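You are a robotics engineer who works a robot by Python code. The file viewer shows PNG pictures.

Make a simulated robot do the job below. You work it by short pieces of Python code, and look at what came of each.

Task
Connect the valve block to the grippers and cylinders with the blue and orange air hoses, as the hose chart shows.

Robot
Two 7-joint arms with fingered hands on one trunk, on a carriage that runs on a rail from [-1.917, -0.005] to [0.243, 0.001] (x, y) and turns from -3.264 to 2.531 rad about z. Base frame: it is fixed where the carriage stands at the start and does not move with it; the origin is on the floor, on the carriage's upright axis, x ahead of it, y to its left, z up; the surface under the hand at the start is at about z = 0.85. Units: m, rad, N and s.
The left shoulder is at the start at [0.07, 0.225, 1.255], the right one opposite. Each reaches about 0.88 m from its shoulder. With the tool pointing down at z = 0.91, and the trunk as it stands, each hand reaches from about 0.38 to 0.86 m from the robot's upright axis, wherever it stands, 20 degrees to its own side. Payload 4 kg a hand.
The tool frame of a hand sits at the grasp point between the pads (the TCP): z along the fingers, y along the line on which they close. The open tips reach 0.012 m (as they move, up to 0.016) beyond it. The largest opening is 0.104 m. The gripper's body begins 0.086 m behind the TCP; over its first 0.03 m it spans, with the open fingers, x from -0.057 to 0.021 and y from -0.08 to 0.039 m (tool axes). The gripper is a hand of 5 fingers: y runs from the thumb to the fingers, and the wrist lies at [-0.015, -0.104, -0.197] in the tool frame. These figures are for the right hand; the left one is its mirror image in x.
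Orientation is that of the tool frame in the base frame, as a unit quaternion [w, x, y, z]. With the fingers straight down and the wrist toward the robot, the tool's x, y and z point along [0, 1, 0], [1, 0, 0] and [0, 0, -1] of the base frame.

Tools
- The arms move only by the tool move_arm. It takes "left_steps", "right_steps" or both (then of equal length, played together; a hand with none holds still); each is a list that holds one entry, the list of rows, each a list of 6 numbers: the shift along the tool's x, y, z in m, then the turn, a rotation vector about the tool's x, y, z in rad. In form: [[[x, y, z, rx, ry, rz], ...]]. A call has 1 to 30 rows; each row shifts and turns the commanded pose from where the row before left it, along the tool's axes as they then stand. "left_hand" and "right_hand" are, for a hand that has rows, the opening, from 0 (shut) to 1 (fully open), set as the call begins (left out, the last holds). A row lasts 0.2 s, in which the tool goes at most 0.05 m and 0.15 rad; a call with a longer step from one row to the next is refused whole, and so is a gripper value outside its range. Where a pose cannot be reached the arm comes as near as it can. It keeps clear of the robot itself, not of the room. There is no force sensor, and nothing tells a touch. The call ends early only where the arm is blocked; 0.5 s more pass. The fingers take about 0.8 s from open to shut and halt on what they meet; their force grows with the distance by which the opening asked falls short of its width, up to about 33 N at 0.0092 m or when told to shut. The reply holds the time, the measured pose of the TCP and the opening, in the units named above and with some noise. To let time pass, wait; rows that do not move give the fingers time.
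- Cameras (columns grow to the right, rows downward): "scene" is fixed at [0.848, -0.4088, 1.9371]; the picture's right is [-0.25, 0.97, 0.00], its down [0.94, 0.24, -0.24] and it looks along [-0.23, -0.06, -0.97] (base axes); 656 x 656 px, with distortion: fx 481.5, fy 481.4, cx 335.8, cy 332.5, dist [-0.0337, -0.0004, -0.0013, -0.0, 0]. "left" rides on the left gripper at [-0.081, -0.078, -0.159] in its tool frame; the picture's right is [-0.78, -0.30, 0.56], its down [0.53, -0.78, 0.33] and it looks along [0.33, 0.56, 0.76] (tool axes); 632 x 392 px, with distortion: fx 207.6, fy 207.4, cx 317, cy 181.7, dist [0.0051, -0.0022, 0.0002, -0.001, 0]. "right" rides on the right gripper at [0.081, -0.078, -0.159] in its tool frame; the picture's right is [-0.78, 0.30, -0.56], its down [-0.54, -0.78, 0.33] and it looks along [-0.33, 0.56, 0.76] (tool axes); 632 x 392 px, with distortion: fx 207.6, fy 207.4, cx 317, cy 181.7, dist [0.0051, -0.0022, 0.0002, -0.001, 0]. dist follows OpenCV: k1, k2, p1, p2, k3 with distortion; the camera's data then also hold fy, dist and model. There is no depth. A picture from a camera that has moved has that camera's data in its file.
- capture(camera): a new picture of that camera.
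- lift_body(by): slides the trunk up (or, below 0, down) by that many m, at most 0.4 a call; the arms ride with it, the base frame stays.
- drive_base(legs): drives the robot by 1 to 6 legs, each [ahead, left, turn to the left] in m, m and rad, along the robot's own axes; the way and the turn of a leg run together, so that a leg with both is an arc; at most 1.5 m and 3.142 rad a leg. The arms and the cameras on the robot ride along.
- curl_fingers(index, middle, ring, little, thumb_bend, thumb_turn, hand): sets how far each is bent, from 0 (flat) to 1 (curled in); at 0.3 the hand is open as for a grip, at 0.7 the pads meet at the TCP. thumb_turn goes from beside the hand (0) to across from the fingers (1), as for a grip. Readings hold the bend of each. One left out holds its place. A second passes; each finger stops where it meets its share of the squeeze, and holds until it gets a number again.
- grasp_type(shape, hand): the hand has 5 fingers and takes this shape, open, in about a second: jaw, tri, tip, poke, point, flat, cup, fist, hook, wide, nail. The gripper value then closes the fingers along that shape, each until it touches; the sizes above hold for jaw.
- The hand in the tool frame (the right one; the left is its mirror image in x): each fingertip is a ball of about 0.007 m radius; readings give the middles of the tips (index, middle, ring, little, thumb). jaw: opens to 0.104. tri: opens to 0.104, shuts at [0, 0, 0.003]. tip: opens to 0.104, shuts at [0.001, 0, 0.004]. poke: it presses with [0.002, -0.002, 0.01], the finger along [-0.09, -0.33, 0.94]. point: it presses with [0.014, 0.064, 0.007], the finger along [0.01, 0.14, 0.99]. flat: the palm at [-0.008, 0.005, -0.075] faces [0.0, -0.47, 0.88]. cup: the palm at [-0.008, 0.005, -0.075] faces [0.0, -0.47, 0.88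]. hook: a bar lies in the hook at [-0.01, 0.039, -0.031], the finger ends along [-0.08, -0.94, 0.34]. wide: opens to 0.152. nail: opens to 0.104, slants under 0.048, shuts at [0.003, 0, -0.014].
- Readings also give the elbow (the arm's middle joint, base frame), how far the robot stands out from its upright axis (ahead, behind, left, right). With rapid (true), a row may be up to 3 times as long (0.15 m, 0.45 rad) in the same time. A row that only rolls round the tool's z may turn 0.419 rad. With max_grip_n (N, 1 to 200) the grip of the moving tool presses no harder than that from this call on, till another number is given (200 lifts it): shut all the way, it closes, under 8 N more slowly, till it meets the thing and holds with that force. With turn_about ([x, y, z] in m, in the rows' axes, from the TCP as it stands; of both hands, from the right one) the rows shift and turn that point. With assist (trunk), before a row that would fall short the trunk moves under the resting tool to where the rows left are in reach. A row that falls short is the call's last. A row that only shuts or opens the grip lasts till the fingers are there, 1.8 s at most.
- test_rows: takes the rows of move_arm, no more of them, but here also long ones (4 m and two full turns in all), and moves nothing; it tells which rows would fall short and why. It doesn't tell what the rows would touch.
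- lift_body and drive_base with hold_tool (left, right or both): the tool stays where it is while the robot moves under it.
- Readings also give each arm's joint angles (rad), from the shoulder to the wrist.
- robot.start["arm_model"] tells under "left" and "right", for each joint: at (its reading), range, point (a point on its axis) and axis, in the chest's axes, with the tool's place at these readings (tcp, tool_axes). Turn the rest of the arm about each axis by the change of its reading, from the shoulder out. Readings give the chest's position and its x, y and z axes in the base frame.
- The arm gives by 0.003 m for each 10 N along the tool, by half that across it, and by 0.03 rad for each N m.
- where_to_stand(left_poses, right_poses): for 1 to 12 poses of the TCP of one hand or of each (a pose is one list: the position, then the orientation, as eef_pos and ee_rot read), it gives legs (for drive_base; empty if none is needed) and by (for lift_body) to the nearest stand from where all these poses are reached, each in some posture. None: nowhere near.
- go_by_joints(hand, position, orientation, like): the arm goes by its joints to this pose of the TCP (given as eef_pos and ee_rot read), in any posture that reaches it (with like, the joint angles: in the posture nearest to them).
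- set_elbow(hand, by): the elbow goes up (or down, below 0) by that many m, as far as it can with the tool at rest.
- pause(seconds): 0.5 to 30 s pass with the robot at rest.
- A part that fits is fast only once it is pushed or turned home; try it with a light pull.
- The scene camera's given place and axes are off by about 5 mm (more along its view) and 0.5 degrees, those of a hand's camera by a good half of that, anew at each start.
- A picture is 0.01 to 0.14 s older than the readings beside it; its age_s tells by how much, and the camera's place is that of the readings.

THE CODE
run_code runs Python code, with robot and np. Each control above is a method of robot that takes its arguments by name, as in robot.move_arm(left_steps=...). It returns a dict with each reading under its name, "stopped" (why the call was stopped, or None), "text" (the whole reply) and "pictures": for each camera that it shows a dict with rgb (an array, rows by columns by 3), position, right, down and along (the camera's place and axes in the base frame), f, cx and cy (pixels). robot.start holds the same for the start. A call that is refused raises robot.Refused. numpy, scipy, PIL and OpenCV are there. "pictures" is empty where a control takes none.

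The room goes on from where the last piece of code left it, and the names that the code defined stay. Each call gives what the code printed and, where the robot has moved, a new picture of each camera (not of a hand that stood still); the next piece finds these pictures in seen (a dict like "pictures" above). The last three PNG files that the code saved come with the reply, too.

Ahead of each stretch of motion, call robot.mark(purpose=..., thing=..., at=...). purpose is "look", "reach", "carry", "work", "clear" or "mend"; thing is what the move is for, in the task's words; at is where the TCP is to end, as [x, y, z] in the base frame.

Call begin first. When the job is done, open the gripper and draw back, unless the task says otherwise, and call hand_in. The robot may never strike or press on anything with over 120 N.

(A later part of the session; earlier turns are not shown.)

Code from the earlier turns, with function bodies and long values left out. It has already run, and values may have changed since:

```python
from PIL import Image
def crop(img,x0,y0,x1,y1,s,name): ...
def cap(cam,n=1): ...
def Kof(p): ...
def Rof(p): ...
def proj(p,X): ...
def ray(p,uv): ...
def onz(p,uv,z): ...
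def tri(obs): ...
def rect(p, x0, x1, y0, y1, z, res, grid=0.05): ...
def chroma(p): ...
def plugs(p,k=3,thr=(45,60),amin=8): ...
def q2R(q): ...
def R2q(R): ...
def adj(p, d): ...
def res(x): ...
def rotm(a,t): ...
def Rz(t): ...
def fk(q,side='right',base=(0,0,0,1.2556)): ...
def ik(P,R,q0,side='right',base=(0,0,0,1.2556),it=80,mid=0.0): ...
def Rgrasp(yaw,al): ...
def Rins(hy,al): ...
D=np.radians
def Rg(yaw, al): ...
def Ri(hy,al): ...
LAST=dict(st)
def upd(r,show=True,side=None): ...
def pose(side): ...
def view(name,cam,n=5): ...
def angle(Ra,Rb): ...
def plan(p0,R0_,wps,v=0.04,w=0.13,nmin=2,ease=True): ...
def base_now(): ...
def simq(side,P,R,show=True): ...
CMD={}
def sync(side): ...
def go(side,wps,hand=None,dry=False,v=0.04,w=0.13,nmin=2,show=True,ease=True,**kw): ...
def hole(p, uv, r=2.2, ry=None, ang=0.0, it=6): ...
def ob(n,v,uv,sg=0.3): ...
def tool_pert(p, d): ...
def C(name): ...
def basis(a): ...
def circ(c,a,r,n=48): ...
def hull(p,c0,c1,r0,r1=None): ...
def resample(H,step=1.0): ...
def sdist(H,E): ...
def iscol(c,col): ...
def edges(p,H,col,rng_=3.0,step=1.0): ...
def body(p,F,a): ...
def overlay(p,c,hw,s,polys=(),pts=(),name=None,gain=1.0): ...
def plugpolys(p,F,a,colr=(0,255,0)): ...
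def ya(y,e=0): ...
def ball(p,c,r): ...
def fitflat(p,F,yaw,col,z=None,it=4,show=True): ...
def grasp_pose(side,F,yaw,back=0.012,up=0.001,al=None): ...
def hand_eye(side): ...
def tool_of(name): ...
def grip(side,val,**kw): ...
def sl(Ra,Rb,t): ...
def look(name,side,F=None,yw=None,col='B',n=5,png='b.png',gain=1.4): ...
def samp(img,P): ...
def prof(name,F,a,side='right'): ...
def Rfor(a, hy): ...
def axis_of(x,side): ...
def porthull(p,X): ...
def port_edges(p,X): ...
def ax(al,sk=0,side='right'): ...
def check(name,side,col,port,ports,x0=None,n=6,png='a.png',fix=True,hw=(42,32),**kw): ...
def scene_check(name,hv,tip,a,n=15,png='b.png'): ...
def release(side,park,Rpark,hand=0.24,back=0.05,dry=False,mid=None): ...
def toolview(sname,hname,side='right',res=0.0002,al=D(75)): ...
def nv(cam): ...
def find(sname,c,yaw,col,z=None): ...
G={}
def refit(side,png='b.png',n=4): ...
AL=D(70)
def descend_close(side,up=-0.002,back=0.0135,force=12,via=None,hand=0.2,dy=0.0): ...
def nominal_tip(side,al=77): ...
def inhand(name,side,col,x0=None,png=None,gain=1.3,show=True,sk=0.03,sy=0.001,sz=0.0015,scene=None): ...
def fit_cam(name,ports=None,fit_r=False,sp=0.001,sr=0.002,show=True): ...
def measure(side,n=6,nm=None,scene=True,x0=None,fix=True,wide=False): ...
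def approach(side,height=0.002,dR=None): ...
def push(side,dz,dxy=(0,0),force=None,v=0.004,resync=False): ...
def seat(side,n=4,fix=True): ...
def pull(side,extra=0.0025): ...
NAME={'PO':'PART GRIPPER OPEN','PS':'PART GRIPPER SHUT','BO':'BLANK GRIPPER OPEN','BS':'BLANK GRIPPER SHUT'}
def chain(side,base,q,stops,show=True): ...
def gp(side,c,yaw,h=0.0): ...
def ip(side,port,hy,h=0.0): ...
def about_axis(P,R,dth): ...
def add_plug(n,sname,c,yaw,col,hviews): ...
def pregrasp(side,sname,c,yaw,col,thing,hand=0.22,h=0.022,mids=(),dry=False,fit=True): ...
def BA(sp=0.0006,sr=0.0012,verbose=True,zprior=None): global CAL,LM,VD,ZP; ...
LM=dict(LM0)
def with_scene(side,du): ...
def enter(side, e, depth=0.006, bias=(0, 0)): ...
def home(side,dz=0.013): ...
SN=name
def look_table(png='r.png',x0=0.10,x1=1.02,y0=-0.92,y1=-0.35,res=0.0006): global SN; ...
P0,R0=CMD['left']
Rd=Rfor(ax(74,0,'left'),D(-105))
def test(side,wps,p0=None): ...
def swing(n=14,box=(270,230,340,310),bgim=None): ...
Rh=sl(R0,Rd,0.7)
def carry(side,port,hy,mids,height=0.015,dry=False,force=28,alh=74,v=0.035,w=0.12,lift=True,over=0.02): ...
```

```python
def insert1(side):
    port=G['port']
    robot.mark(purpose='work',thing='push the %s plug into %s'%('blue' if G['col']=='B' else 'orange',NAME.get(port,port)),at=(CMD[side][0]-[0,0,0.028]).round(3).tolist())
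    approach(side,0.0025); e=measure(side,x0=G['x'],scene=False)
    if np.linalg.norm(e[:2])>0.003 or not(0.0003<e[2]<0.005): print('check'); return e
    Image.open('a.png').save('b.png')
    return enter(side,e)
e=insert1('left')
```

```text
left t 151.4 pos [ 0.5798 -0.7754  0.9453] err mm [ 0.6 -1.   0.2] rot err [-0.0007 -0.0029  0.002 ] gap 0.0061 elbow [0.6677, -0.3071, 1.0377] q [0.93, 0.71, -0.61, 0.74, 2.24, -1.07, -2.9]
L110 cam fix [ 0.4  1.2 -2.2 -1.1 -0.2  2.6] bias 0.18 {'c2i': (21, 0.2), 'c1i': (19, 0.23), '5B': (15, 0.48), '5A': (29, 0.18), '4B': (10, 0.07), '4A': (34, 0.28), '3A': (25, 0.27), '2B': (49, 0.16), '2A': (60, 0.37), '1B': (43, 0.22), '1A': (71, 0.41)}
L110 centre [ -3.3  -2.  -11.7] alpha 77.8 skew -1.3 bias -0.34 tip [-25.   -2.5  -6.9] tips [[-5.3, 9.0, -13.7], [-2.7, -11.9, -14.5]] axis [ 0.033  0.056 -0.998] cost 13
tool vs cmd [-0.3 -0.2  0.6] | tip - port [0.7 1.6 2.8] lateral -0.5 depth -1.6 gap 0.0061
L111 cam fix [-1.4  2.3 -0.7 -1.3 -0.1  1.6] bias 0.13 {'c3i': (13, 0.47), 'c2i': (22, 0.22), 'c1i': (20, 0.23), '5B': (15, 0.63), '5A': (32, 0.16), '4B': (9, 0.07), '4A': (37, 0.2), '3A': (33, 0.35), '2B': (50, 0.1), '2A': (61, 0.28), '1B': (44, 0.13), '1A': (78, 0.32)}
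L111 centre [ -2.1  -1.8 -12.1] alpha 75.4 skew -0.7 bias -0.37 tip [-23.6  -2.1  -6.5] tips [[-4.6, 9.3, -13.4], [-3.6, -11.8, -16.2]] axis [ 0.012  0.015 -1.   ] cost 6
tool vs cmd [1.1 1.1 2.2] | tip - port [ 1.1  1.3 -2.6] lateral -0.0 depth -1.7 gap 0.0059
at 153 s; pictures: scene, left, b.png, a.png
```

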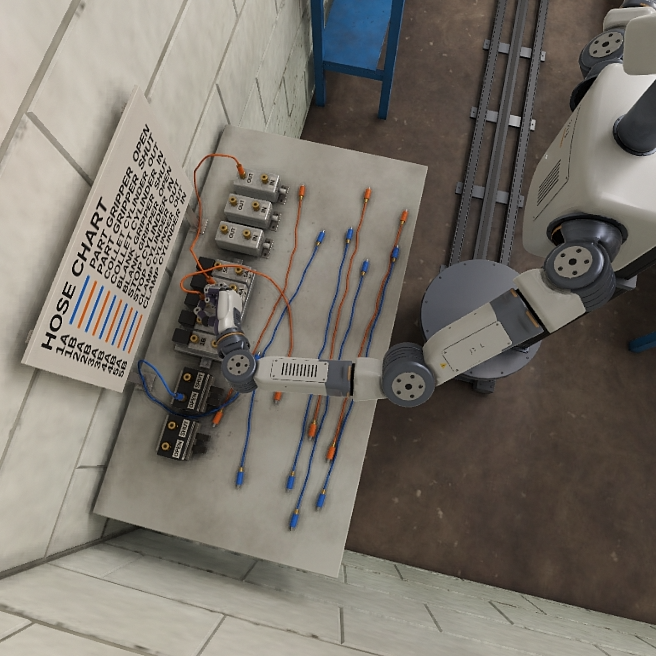

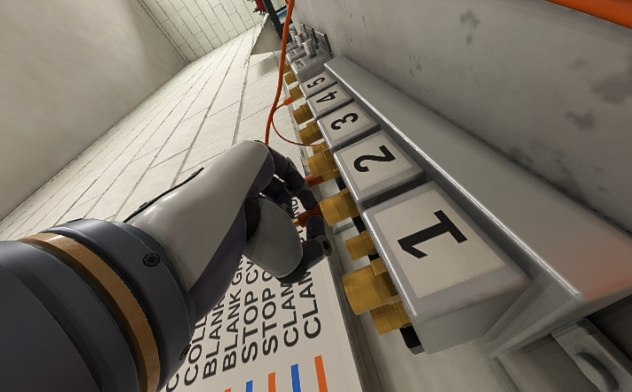

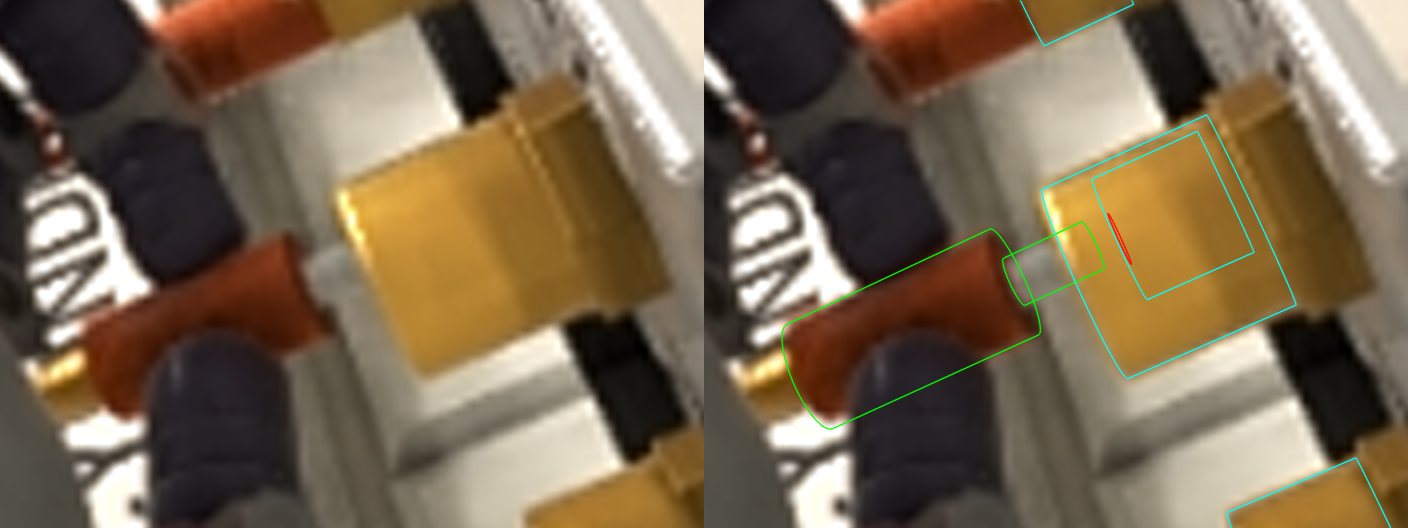

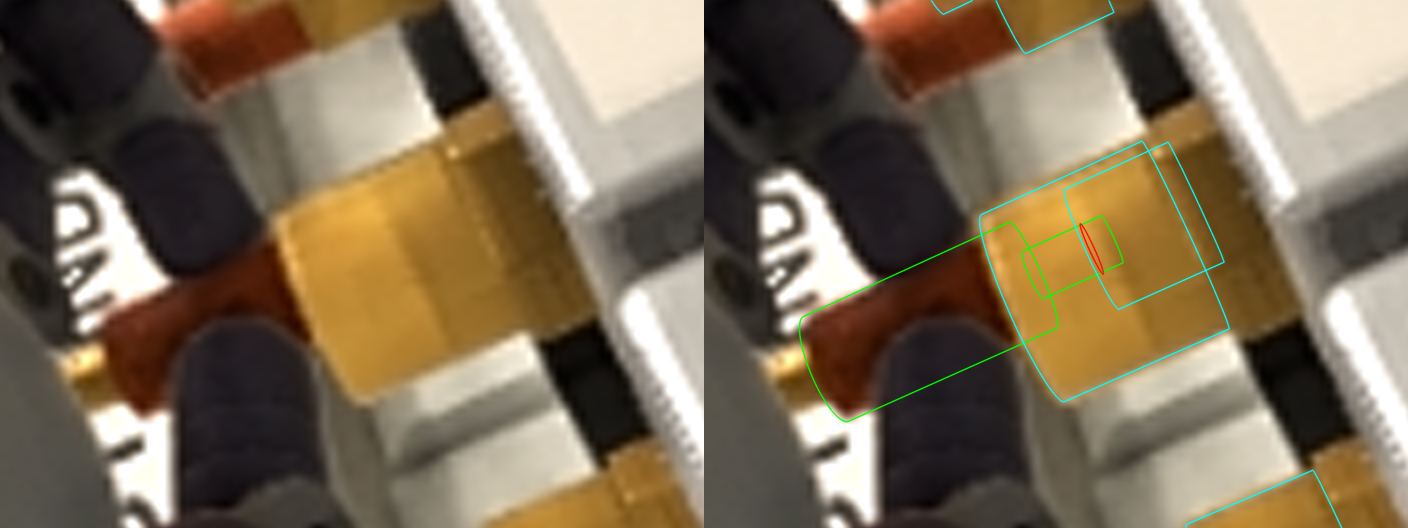

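```python
ok=home('left')
```

```text
left t 153.8 pos [ 0.5814 -0.7753  0.9309] err mm [ 2.6 -0.   7. ] rot err [-0.0043 -0.0027 -0.0059] gap 0.0051 elbow [0.6608, -0.3151, 1.0371] q [0.93, 0.68, -0.6, 0.67, 2.24, -1.1, -2.96]
L112 gap at port mm 0.3, side 0.0, lean -1.8 deg tool vs cmd [0.9 0.9 7.5] gap 0.0051
L113 gap at port mm 0.6, side 0.2, lean -1.0 deg tool vs cmd [ 0.6  0.7 -1.3] gap 0.005
holds
at 155 s; pictures: scene, left, a.png
```

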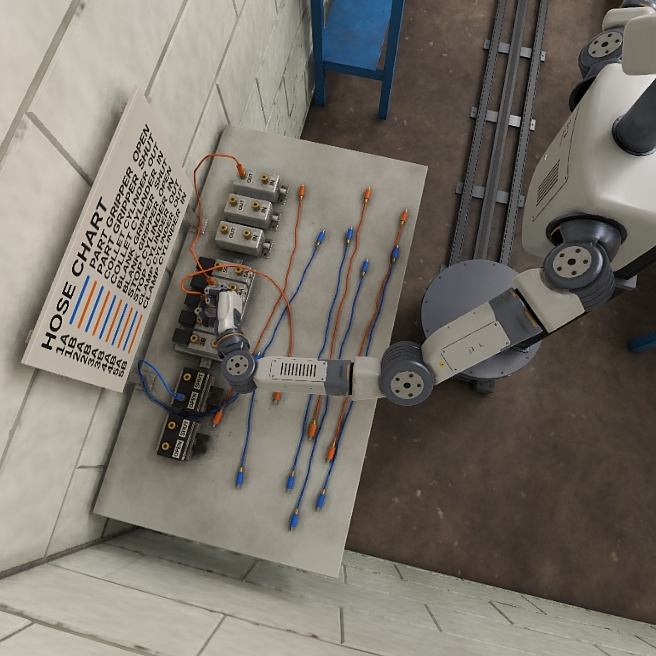

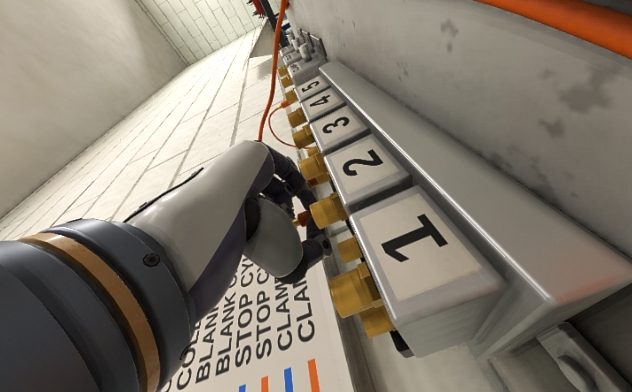

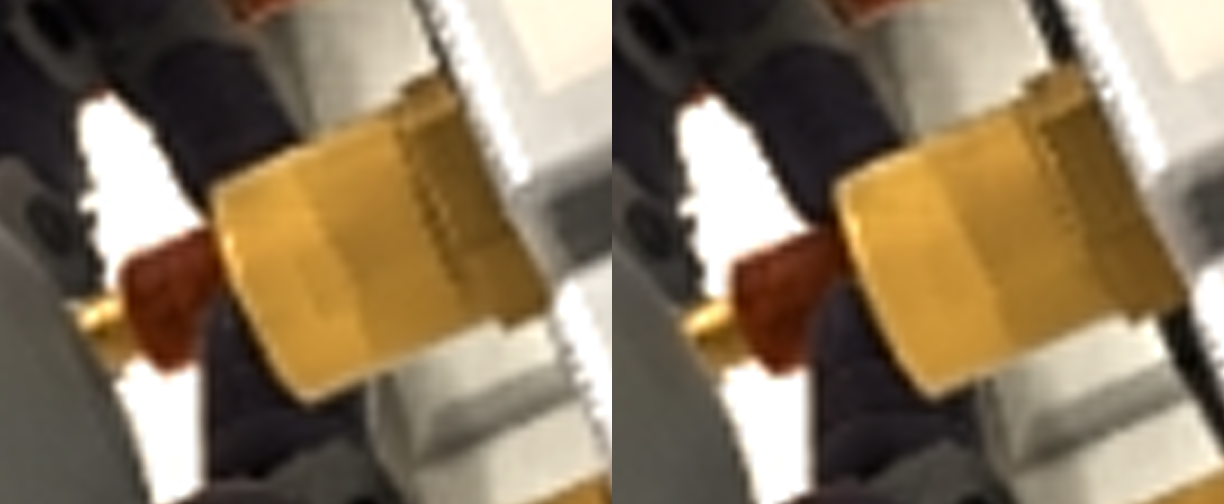

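```python
P_,R_=CMD['left']; Rgl=Rg(D(180),-AL)
parkL=np.array([0.44,-0.52,1.07]); RpL=sl(R_,Rgl,0.55)
mid=[(np.array([0.575,-0.66,1.04]),sl(R_,Rgl,0.12))]
release('left',parkL,RpL,hand=0.2,mid=mid,dry=True)
print(LAST['right_eef_pos'],LAST['right_joint angles'])
```

```text
13 rows
sim q [ 0.57  1.1  -0.36  2.37  0.9  -1.05  0.19] margin 0.15 err 0.0000 min elbow z 1.011
every row is in reach
left fingertips at the last pose, as now bent (base frame): [[0.433, -0.516, 1.081], [0.451, -0.492, 1.12], [0.465, -0.497, 1.131], [0.475, -0.5, 1.139], [0.448, -0.502, 1.076]]
[-0.2851, -0.3741, 1.052] [0.894, 1.934, -0.862, 2.314, 1.056, -1.368, 2.051]
at 155 s; pictures: scene
```

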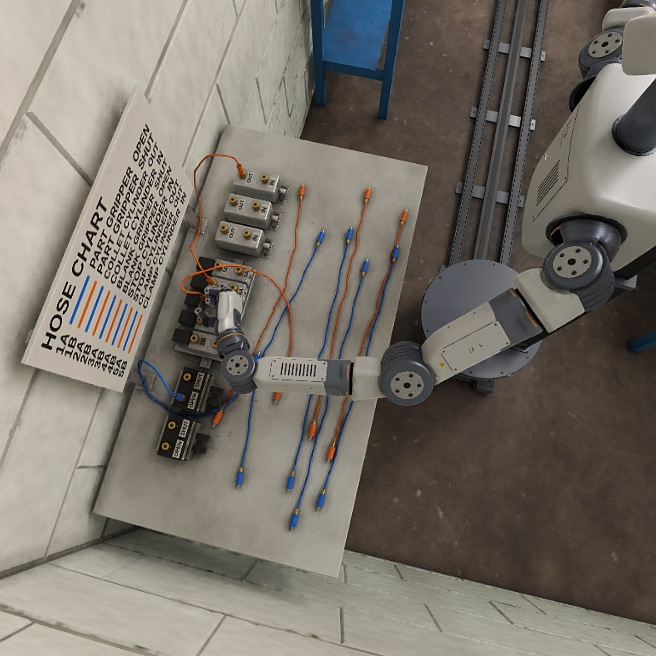

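```python
parkL=np.array([0.42,-0.555,1.075])
robot.mark(purpose='clear',thing='plug in 3B',at=parkL.round(3).tolist())
release('left',parkL,RpL,hand=0.2,mid=mid)
look_table()
```

```text
left t 159.3 [0.4212, -0.5539, 1.0735] elbow [0.7644, -0.2231, 1.1161] q [ 1.02  1.16 -0.87  2.26  0.87 -0.92  0.33]
at 159 s; pictures: scene, left, r.png
```

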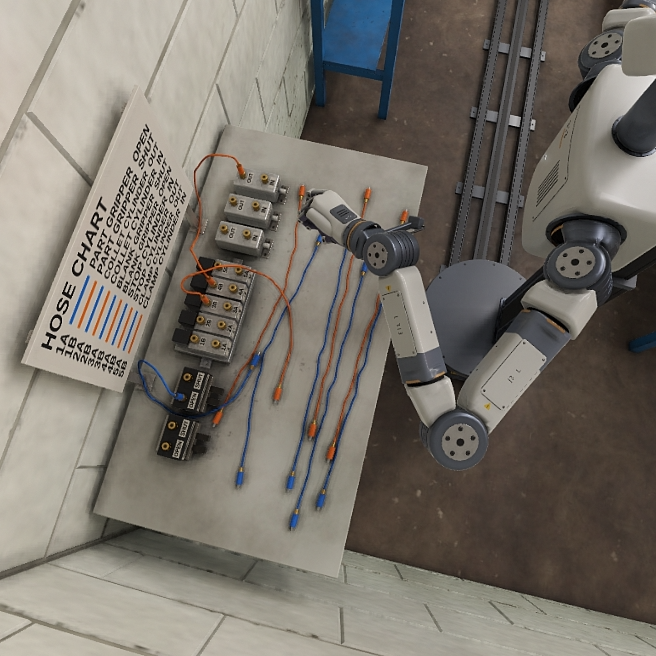

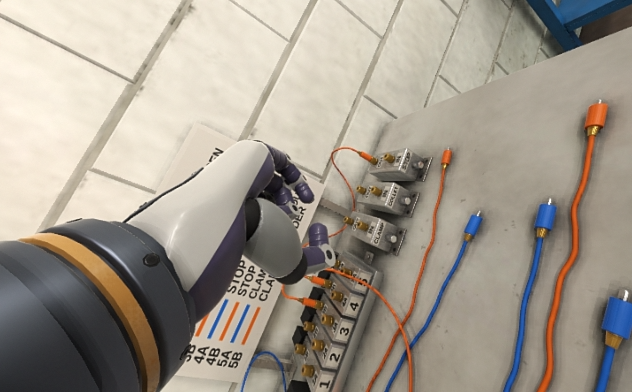

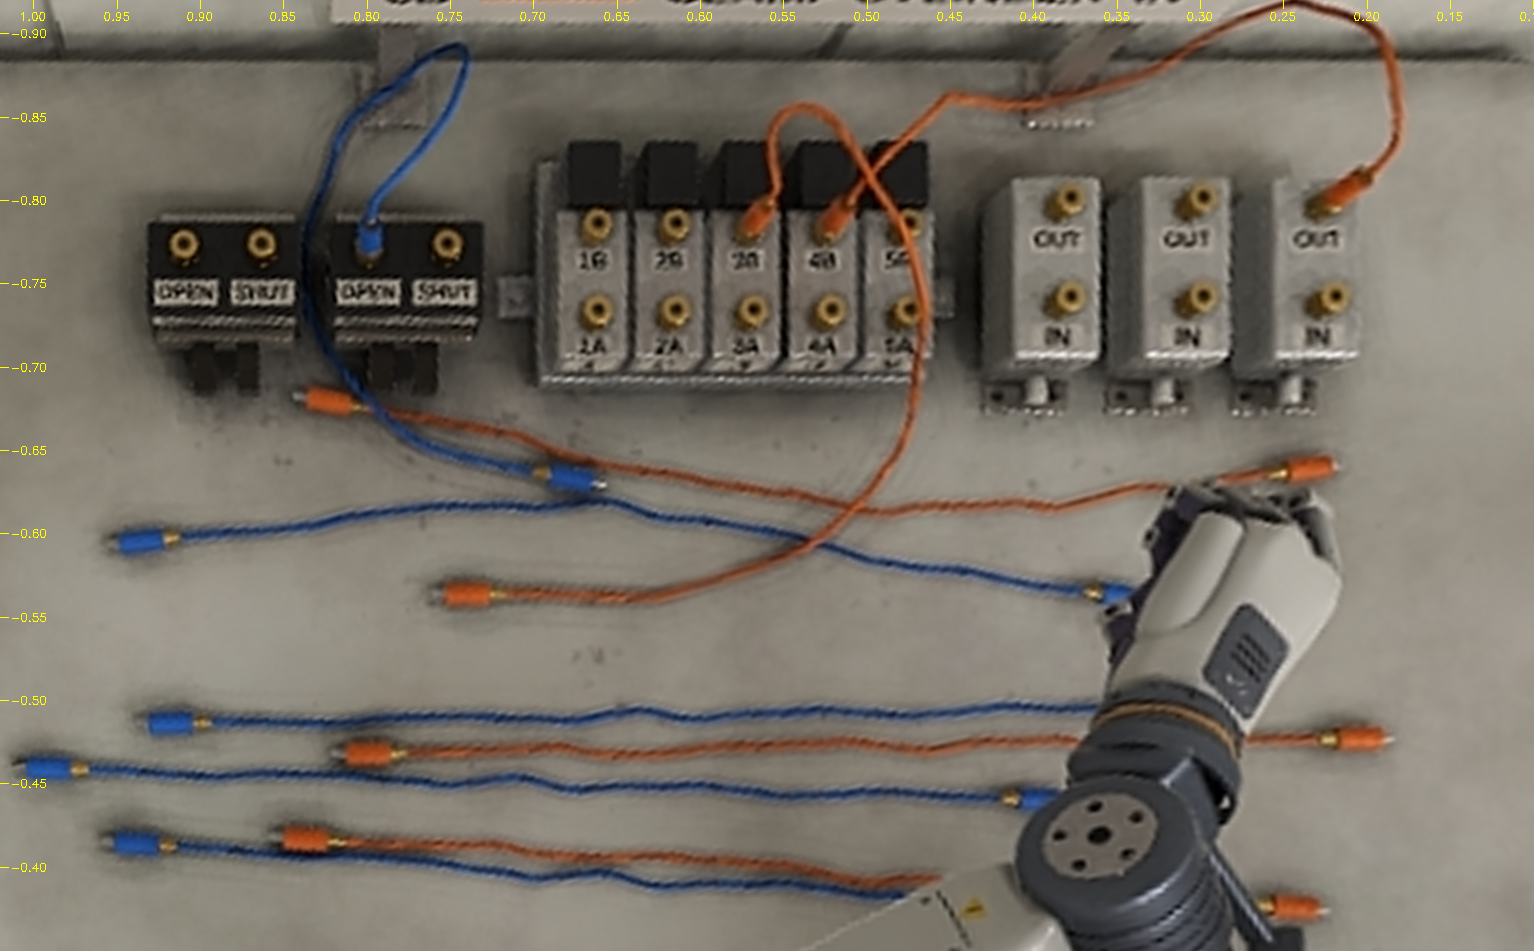

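```python
def turn(target,thing,side,at):
    robot.mark(purpose='reach',thing=thing,at=[round(float(a),3) for a in at])
    r=upd(robot.drive_base(legs=[[0,0,float(target-base_now()[2])]]),show=False)
    if r.get('stopped'): print(r['text'])
    sync('left'); sync('right'); print('base',np.round(base_now(),3),'t',LAST['t'],side,LAST[side+'_eef_pos'])
F,yw=find(SN,(0.74,-0.564),0.0,'O'); Pg,Rgp=grasp_pose('right',F,yw,back=0.0135)
for hd in (0.0,0.14,0.3):
    print(hd); b=(0.2413,0,hd,1.186); Pi,Ri_=ip('right','BO',-85,0.015)
    q=chain('right',b,np.array(LAST['right_joint angles']),[('pre',[(Pg+[0,0,0.06],Rgp),(Pg,Rgp)]),('up',[(Pg+[0,0,0.025],Rgp),(np.array([0.76,-0.62,1.05]),sl(Rgp,Ri_,0.3)),(np.array([0.83,-0.75,1.13]),sl(Rgp,Ri_,0.7))]),('BO',[(np.array([0.90,-0.79,1.04]),sl(Rgp,Ri_,0.95)),(Pi,Ri_),(Pi-[0,0,0.03],Ri_)]),
      ('b2p',[(Pi+[0,0.06,0.03],Ri_),gp('right',(0.935,-0.595),5,0.06),gp('right',(0.935,-0.595),5,0.0)]),('BS',[gp('right',(0.935,-0.595),5,0.06),ip('right','BS',-82,0.05),ip('right','BS',-82,-0.015)])])
```

```text
scene: centre [ 0.7399 -0.5635  0.8582] yaw 1.7 35
0.0
  pre    [ 0.6  1.4 -1.   1.8  0.6 -1.3  2.3] margin 0.26 err 0.000 elbow [ 0.37 -0.56  1.13] min z 1.13 8
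  up     [ 1.3  1.2 -1.   1.3  0.3 -1.2  0.3] margin 0.39 err 0.000 elbow [ 0.43 -0.54  1.16] min z 1.14 13
  BO     [ 1.   0.9 -1.1  0.7 -0.2 -0.5  0.3] margin 0.70 err 0.000 elbow [ 0.5  -0.49  1.08] min z 1.08 9
  b2p    [ 0.9  0.7 -0.5  0.8  0.2 -1.2  1.5] margin 0.67 err 0.000 elbow [ 0.53 -0.43  1.03] min z 1.03 22
  BS     [ 0.8  1.1 -1.   1.  -0.2 -0.6  0.3] margin 0.69 err 0.000 elbow [ 0.44 -0.52  1.08] min z 1.04 20
0.14
  pre    [ 0.7  1.6 -1.2  1.8  0.6 -1.1  2.4] margin 0.25 err 0.000 elbow [ 0.4  -0.55  1.19] min z 1.19 8
  up     [ 0.9  1.5 -0.7  1.3  0.4 -1.1  0.3] margin 0.52 err 0.000 elbow [ 0.43 -0.54  1.17] min z 1.17 13
  BO     [ 0.7  1.1 -0.8  0.9 -0.2 -0.6  0.3] margin 0.84 err 0.000 elbow [ 0.49 -0.5   1.08] min z 1.08 9
  b2p    [ 0.7  0.8 -0.2  1.   0.2 -1.2  1.5] margin 0.62 err 0.000 elbow [ 0.53 -0.43  1.01] min z 1.01 22
  BS     [ 0.4  1.3 -0.7  1.1 -0.2 -0.6  0.5] margin 0.64 err 0.000 elbow [ 0.44 -0.53  1.1 ] min z 1.02 20
0.3
  pre    [ 0.9  1.8 -1.6  1.9  0.6 -1.   2.6] margin 0.22 err 0.000 elbow [ 0.42 -0.53  1.23] min z 1.23 10
  up     [ 0.7  1.9 -0.8  1.4  0.6 -0.9  0.6] margin 0.51 err 0.000 elbow [ 0.43 -0.52  1.26] min z 1.24 13
  BO     [ 0.4  1.4 -0.9  1.  -0.1 -0.6  0.6] margin 0.73 err 0.000 elbow [ 0.51 -0.5   1.13] min z 1.13 9
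  b2p    [ 0.4  1.2 -0.5  1.1  0.6 -1.1  1.8] margin 0.68 err 0.000 elbow [ 0.53 -0.48  1.08] min z 1.08 22
  BS     [ 0.3  1.6 -1.   1.2 -0.2 -0.6  1. ] margin 0.74 err 0.000 elbow [ 0.49 -0.52  1.18] min z 1.10 20
at 159 s; pictures: none, as the robot has not moved
```

```python
turn(0.10,'other end of the orange hose in 3B','right',Pg)
pregrasp('right',SN,(0.74,-0.564),1.7,'O','other end of the orange hose in 3B',hand=0.22)
```

```text
base [0.241 0.    0.136 1.183] t 163.7 right [0.6974, -0.453, 1.052]
scene: centre [ 0.7398 -0.5634  0.8582] yaw -1.6 35
right t 166.1 pos [ 0.7437 -0.5639  0.8676] err mm [2.3 0.6 0.5] rot err [-0.0027 -0.0029 -0.003 ] gap 0.0224 elbow [0.3919, -0.5495, 1.1896] q [0.68, 1.62, -1.13, 1.86, 0.7, -1.24, 2.43]
tool [ 0.7434 -0.564   0.8671] vs cmd mm [ 2.   0.4 -0. ] rot [-0.0019 -0.0034 -0.0033] tips [[0.7412, -0.5831, 0.8806], [0.7424, -0.5447, 0.883]]
F [ 0.7542 -0.5632  0.8582] yaw -1.2 centre in tool [-5.  -1.   7.7]
at 166 s; pictures: scene, right, left, b.png
```

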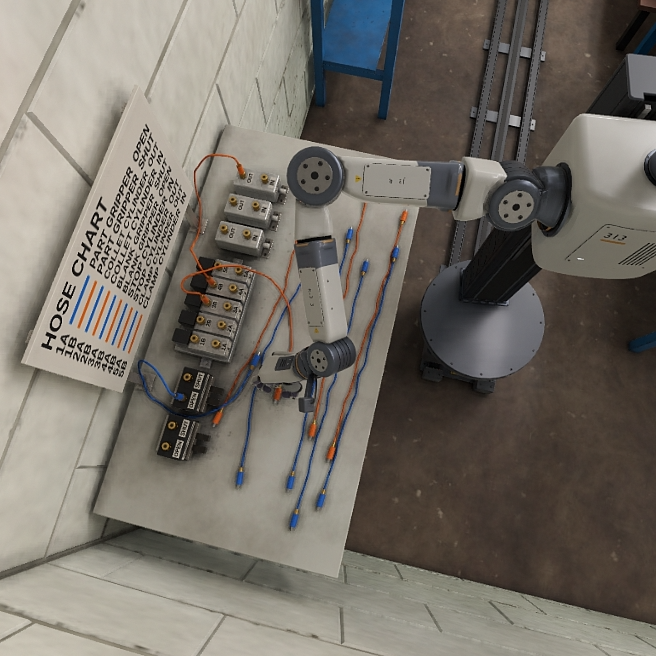

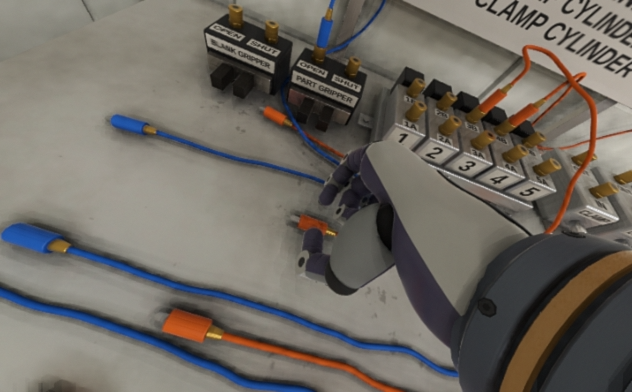

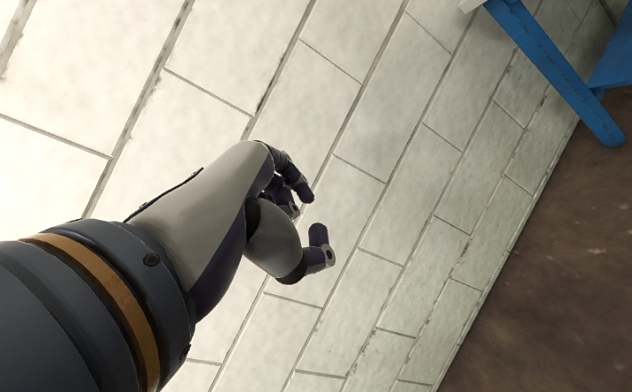

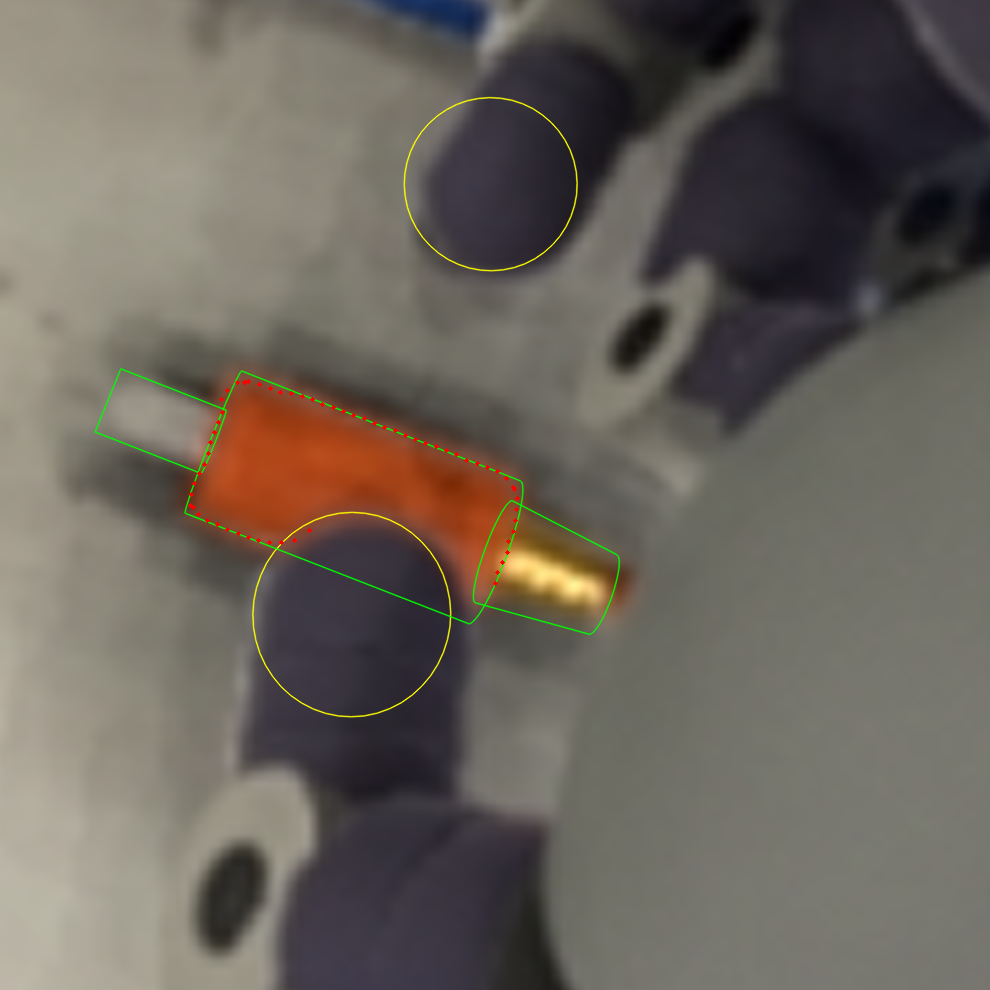

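```python
descend_close('right')
mids=[(0.76,-0.62,1.04,0.3),(0.83,-0.745,1.13,0.7),(0.90,-0.795,1.05,0.95)]
carry('right','BO',-85,mids,dry=True)
```

```text
right t 167.4 pos [ 0.7428 -0.5657  0.8443] err mm [-0.3 -1.7  2.2] rot err [-0.0018 -0.0026 -0.0044] gap 0.0216 elbow [0.3972, -0.551, 1.1787] q [0.65, 1.6, -1.16, 1.82, 0.66, -1.2, 2.46]
t 168.2 gap 0.0103 tips [[0.0039, 0.01, -0.0127], [0.0037, -0.0136, -0.0152]] pos [0.742, -0.5649, 0.844]
tool [ 0.742  -0.5666  0.845 ] vs cmd mm [-1.1 -2.6  2.9] rot [-0.0055 -0.0036 -0.003 ] tips [[0.741, -0.5765, 0.8583], [0.7405, -0.5529, 0.8605]]
F [ 0.7536 -0.5653  0.8582] yaw -1.7 centre in tool [  3.4  -1.6 -12.8]
sim q [ 0.73  1.18 -0.79  0.94 -0.09 -0.6   0.17] margin 0.48 err 0.0000 min elbow z 1.087
19 rows: every row is in reach
at 168 s; pictures: scene, right, b.png
```

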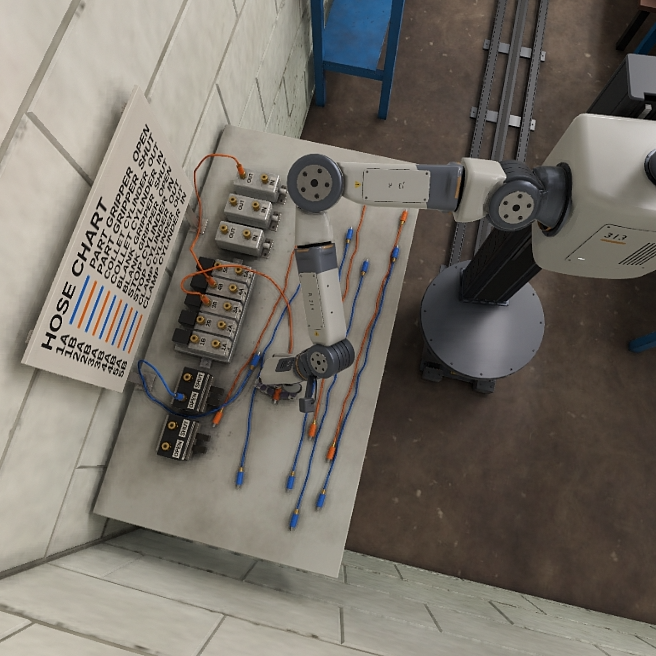

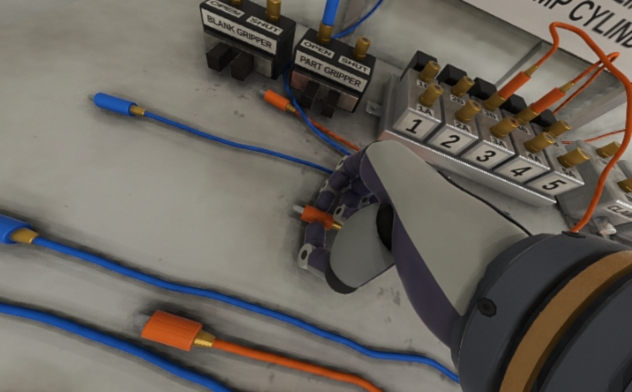

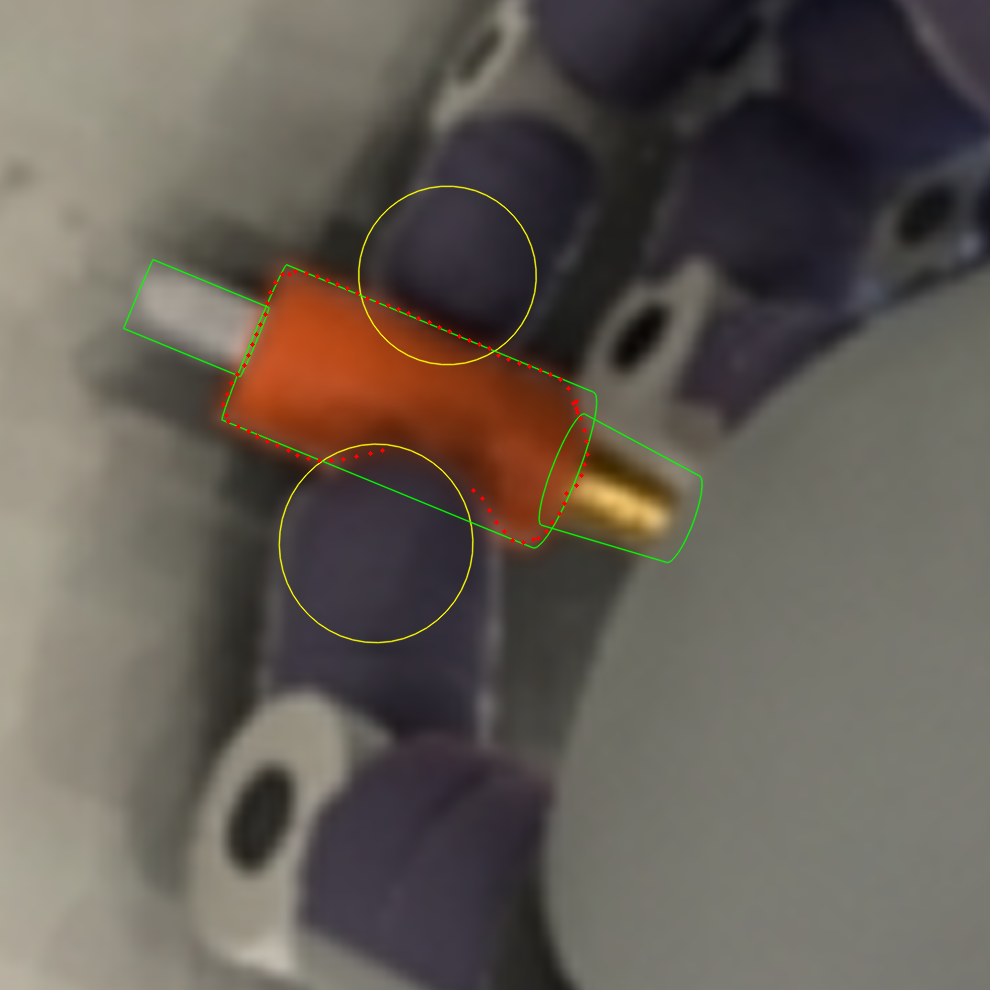

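```python
P0,R0=CMD['right']; Rd=Rfor(ax(74,0,'right'),D(-85))
robot.mark(purpose='carry',thing='orange hose from 3B to BLANK GRIPPER OPEN',at=ip('right','BO',-85,0.015)[0].round(3).tolist())
wp=[(P0+[0,0,0.025],R0),(np.array([0.75,-0.61,1.05]),sl(R0,Rd,0.25)),(np.array([0.82,-0.72,1.19]),sl(R0,Rd,0.6)),(np.array([0.89,-0.79,1.17]),sl(R0,Rd,0.85))]
test('right',wp)
go('right',wp,v=0.035,w=0.12,hand=0.0,max_grip_n=28)
look_table()
```

```text
17 rows: every row is in reach
right t 172.5 pos [ 0.8893 -0.7913  1.1711] err mm [-0.7 -1.3  1.1] rot err [0.0013 0.0012 0.0055] gap 0.0063 elbow [0.5059, -0.5107, 1.1498] q [1.18, 1.23, -0.65, 0.96, 0.26, -0.9, -0.3]
at 173 s; pictures: scene, right, r.png
```

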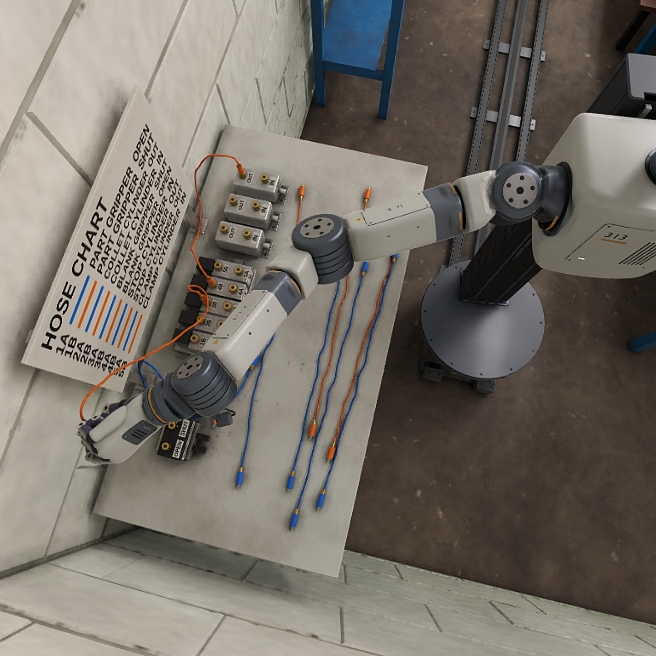

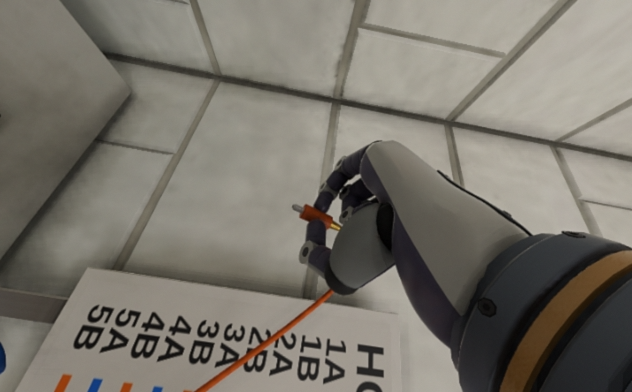

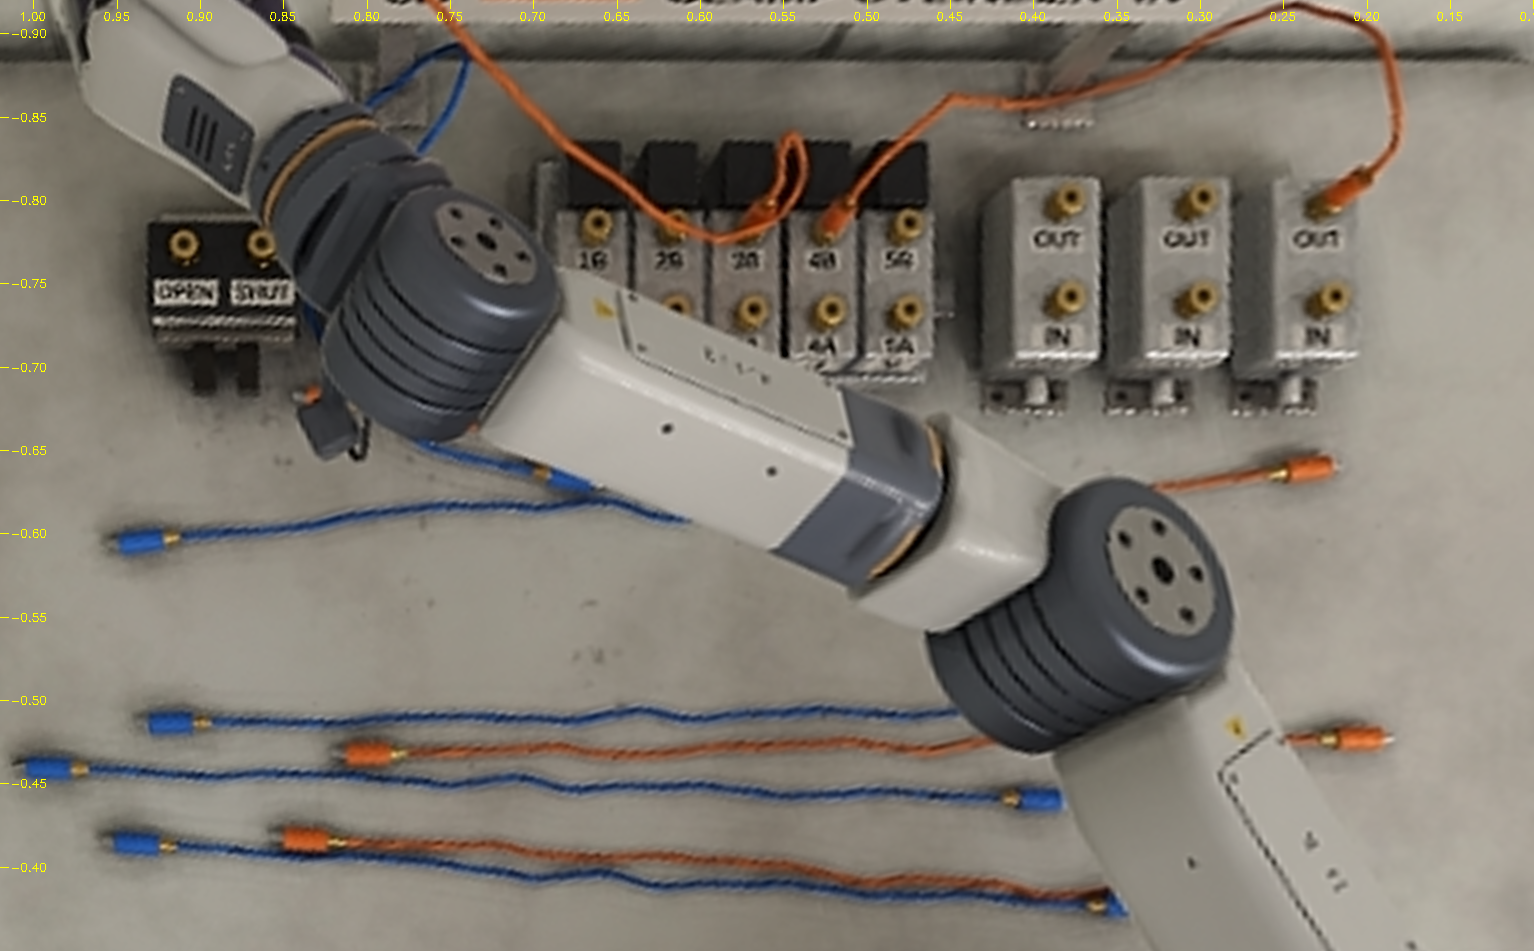

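```python
carry('right','BO',-85,[(0.915,-0.818,1.09,0.7),(0.912,-0.81,1.0,1.0)],lift=False,v=0.03)
e=measure('right',wide=True); look_table()
```

```text
right t 175.4 pos [ 0.9087 -0.7675  0.9553] err mm [-0.  -0.6 -0.1] rot err [0.0019 0.0017 0.0019] gap 0.0068 elbow [0.4852, -0.5036, 1.0823] q [0.71, 1.17, -0.72, 0.92, -0.09, -0.58, 0.12]
R103 cam fix [-0.   0.5  0.   0.2  0.4 -0. ] bias 0.02 {'PO': (45, 0.11), 'BS': (54, 0.19), 'BO': (43, 0.13)}
R103 centre [  4.2  -1.8 -12. ] alpha 84.6 skew 0.3 bias -0.40 tip [26.3 -1.7 -9.9] tips [[3.7, 9.1, -14.2], [4.3, -12.0, -16.4]] axis [-0.013  0.185 -0.983] cost 8
tool vs cmd [-1.2 -1.1  0.8] | tip - port [-1.8  1.3 15.2] lateral -0.8 depth -2.0 gap 0.0068
at 175 s; pictures: scene, right, a.png, r.png
```

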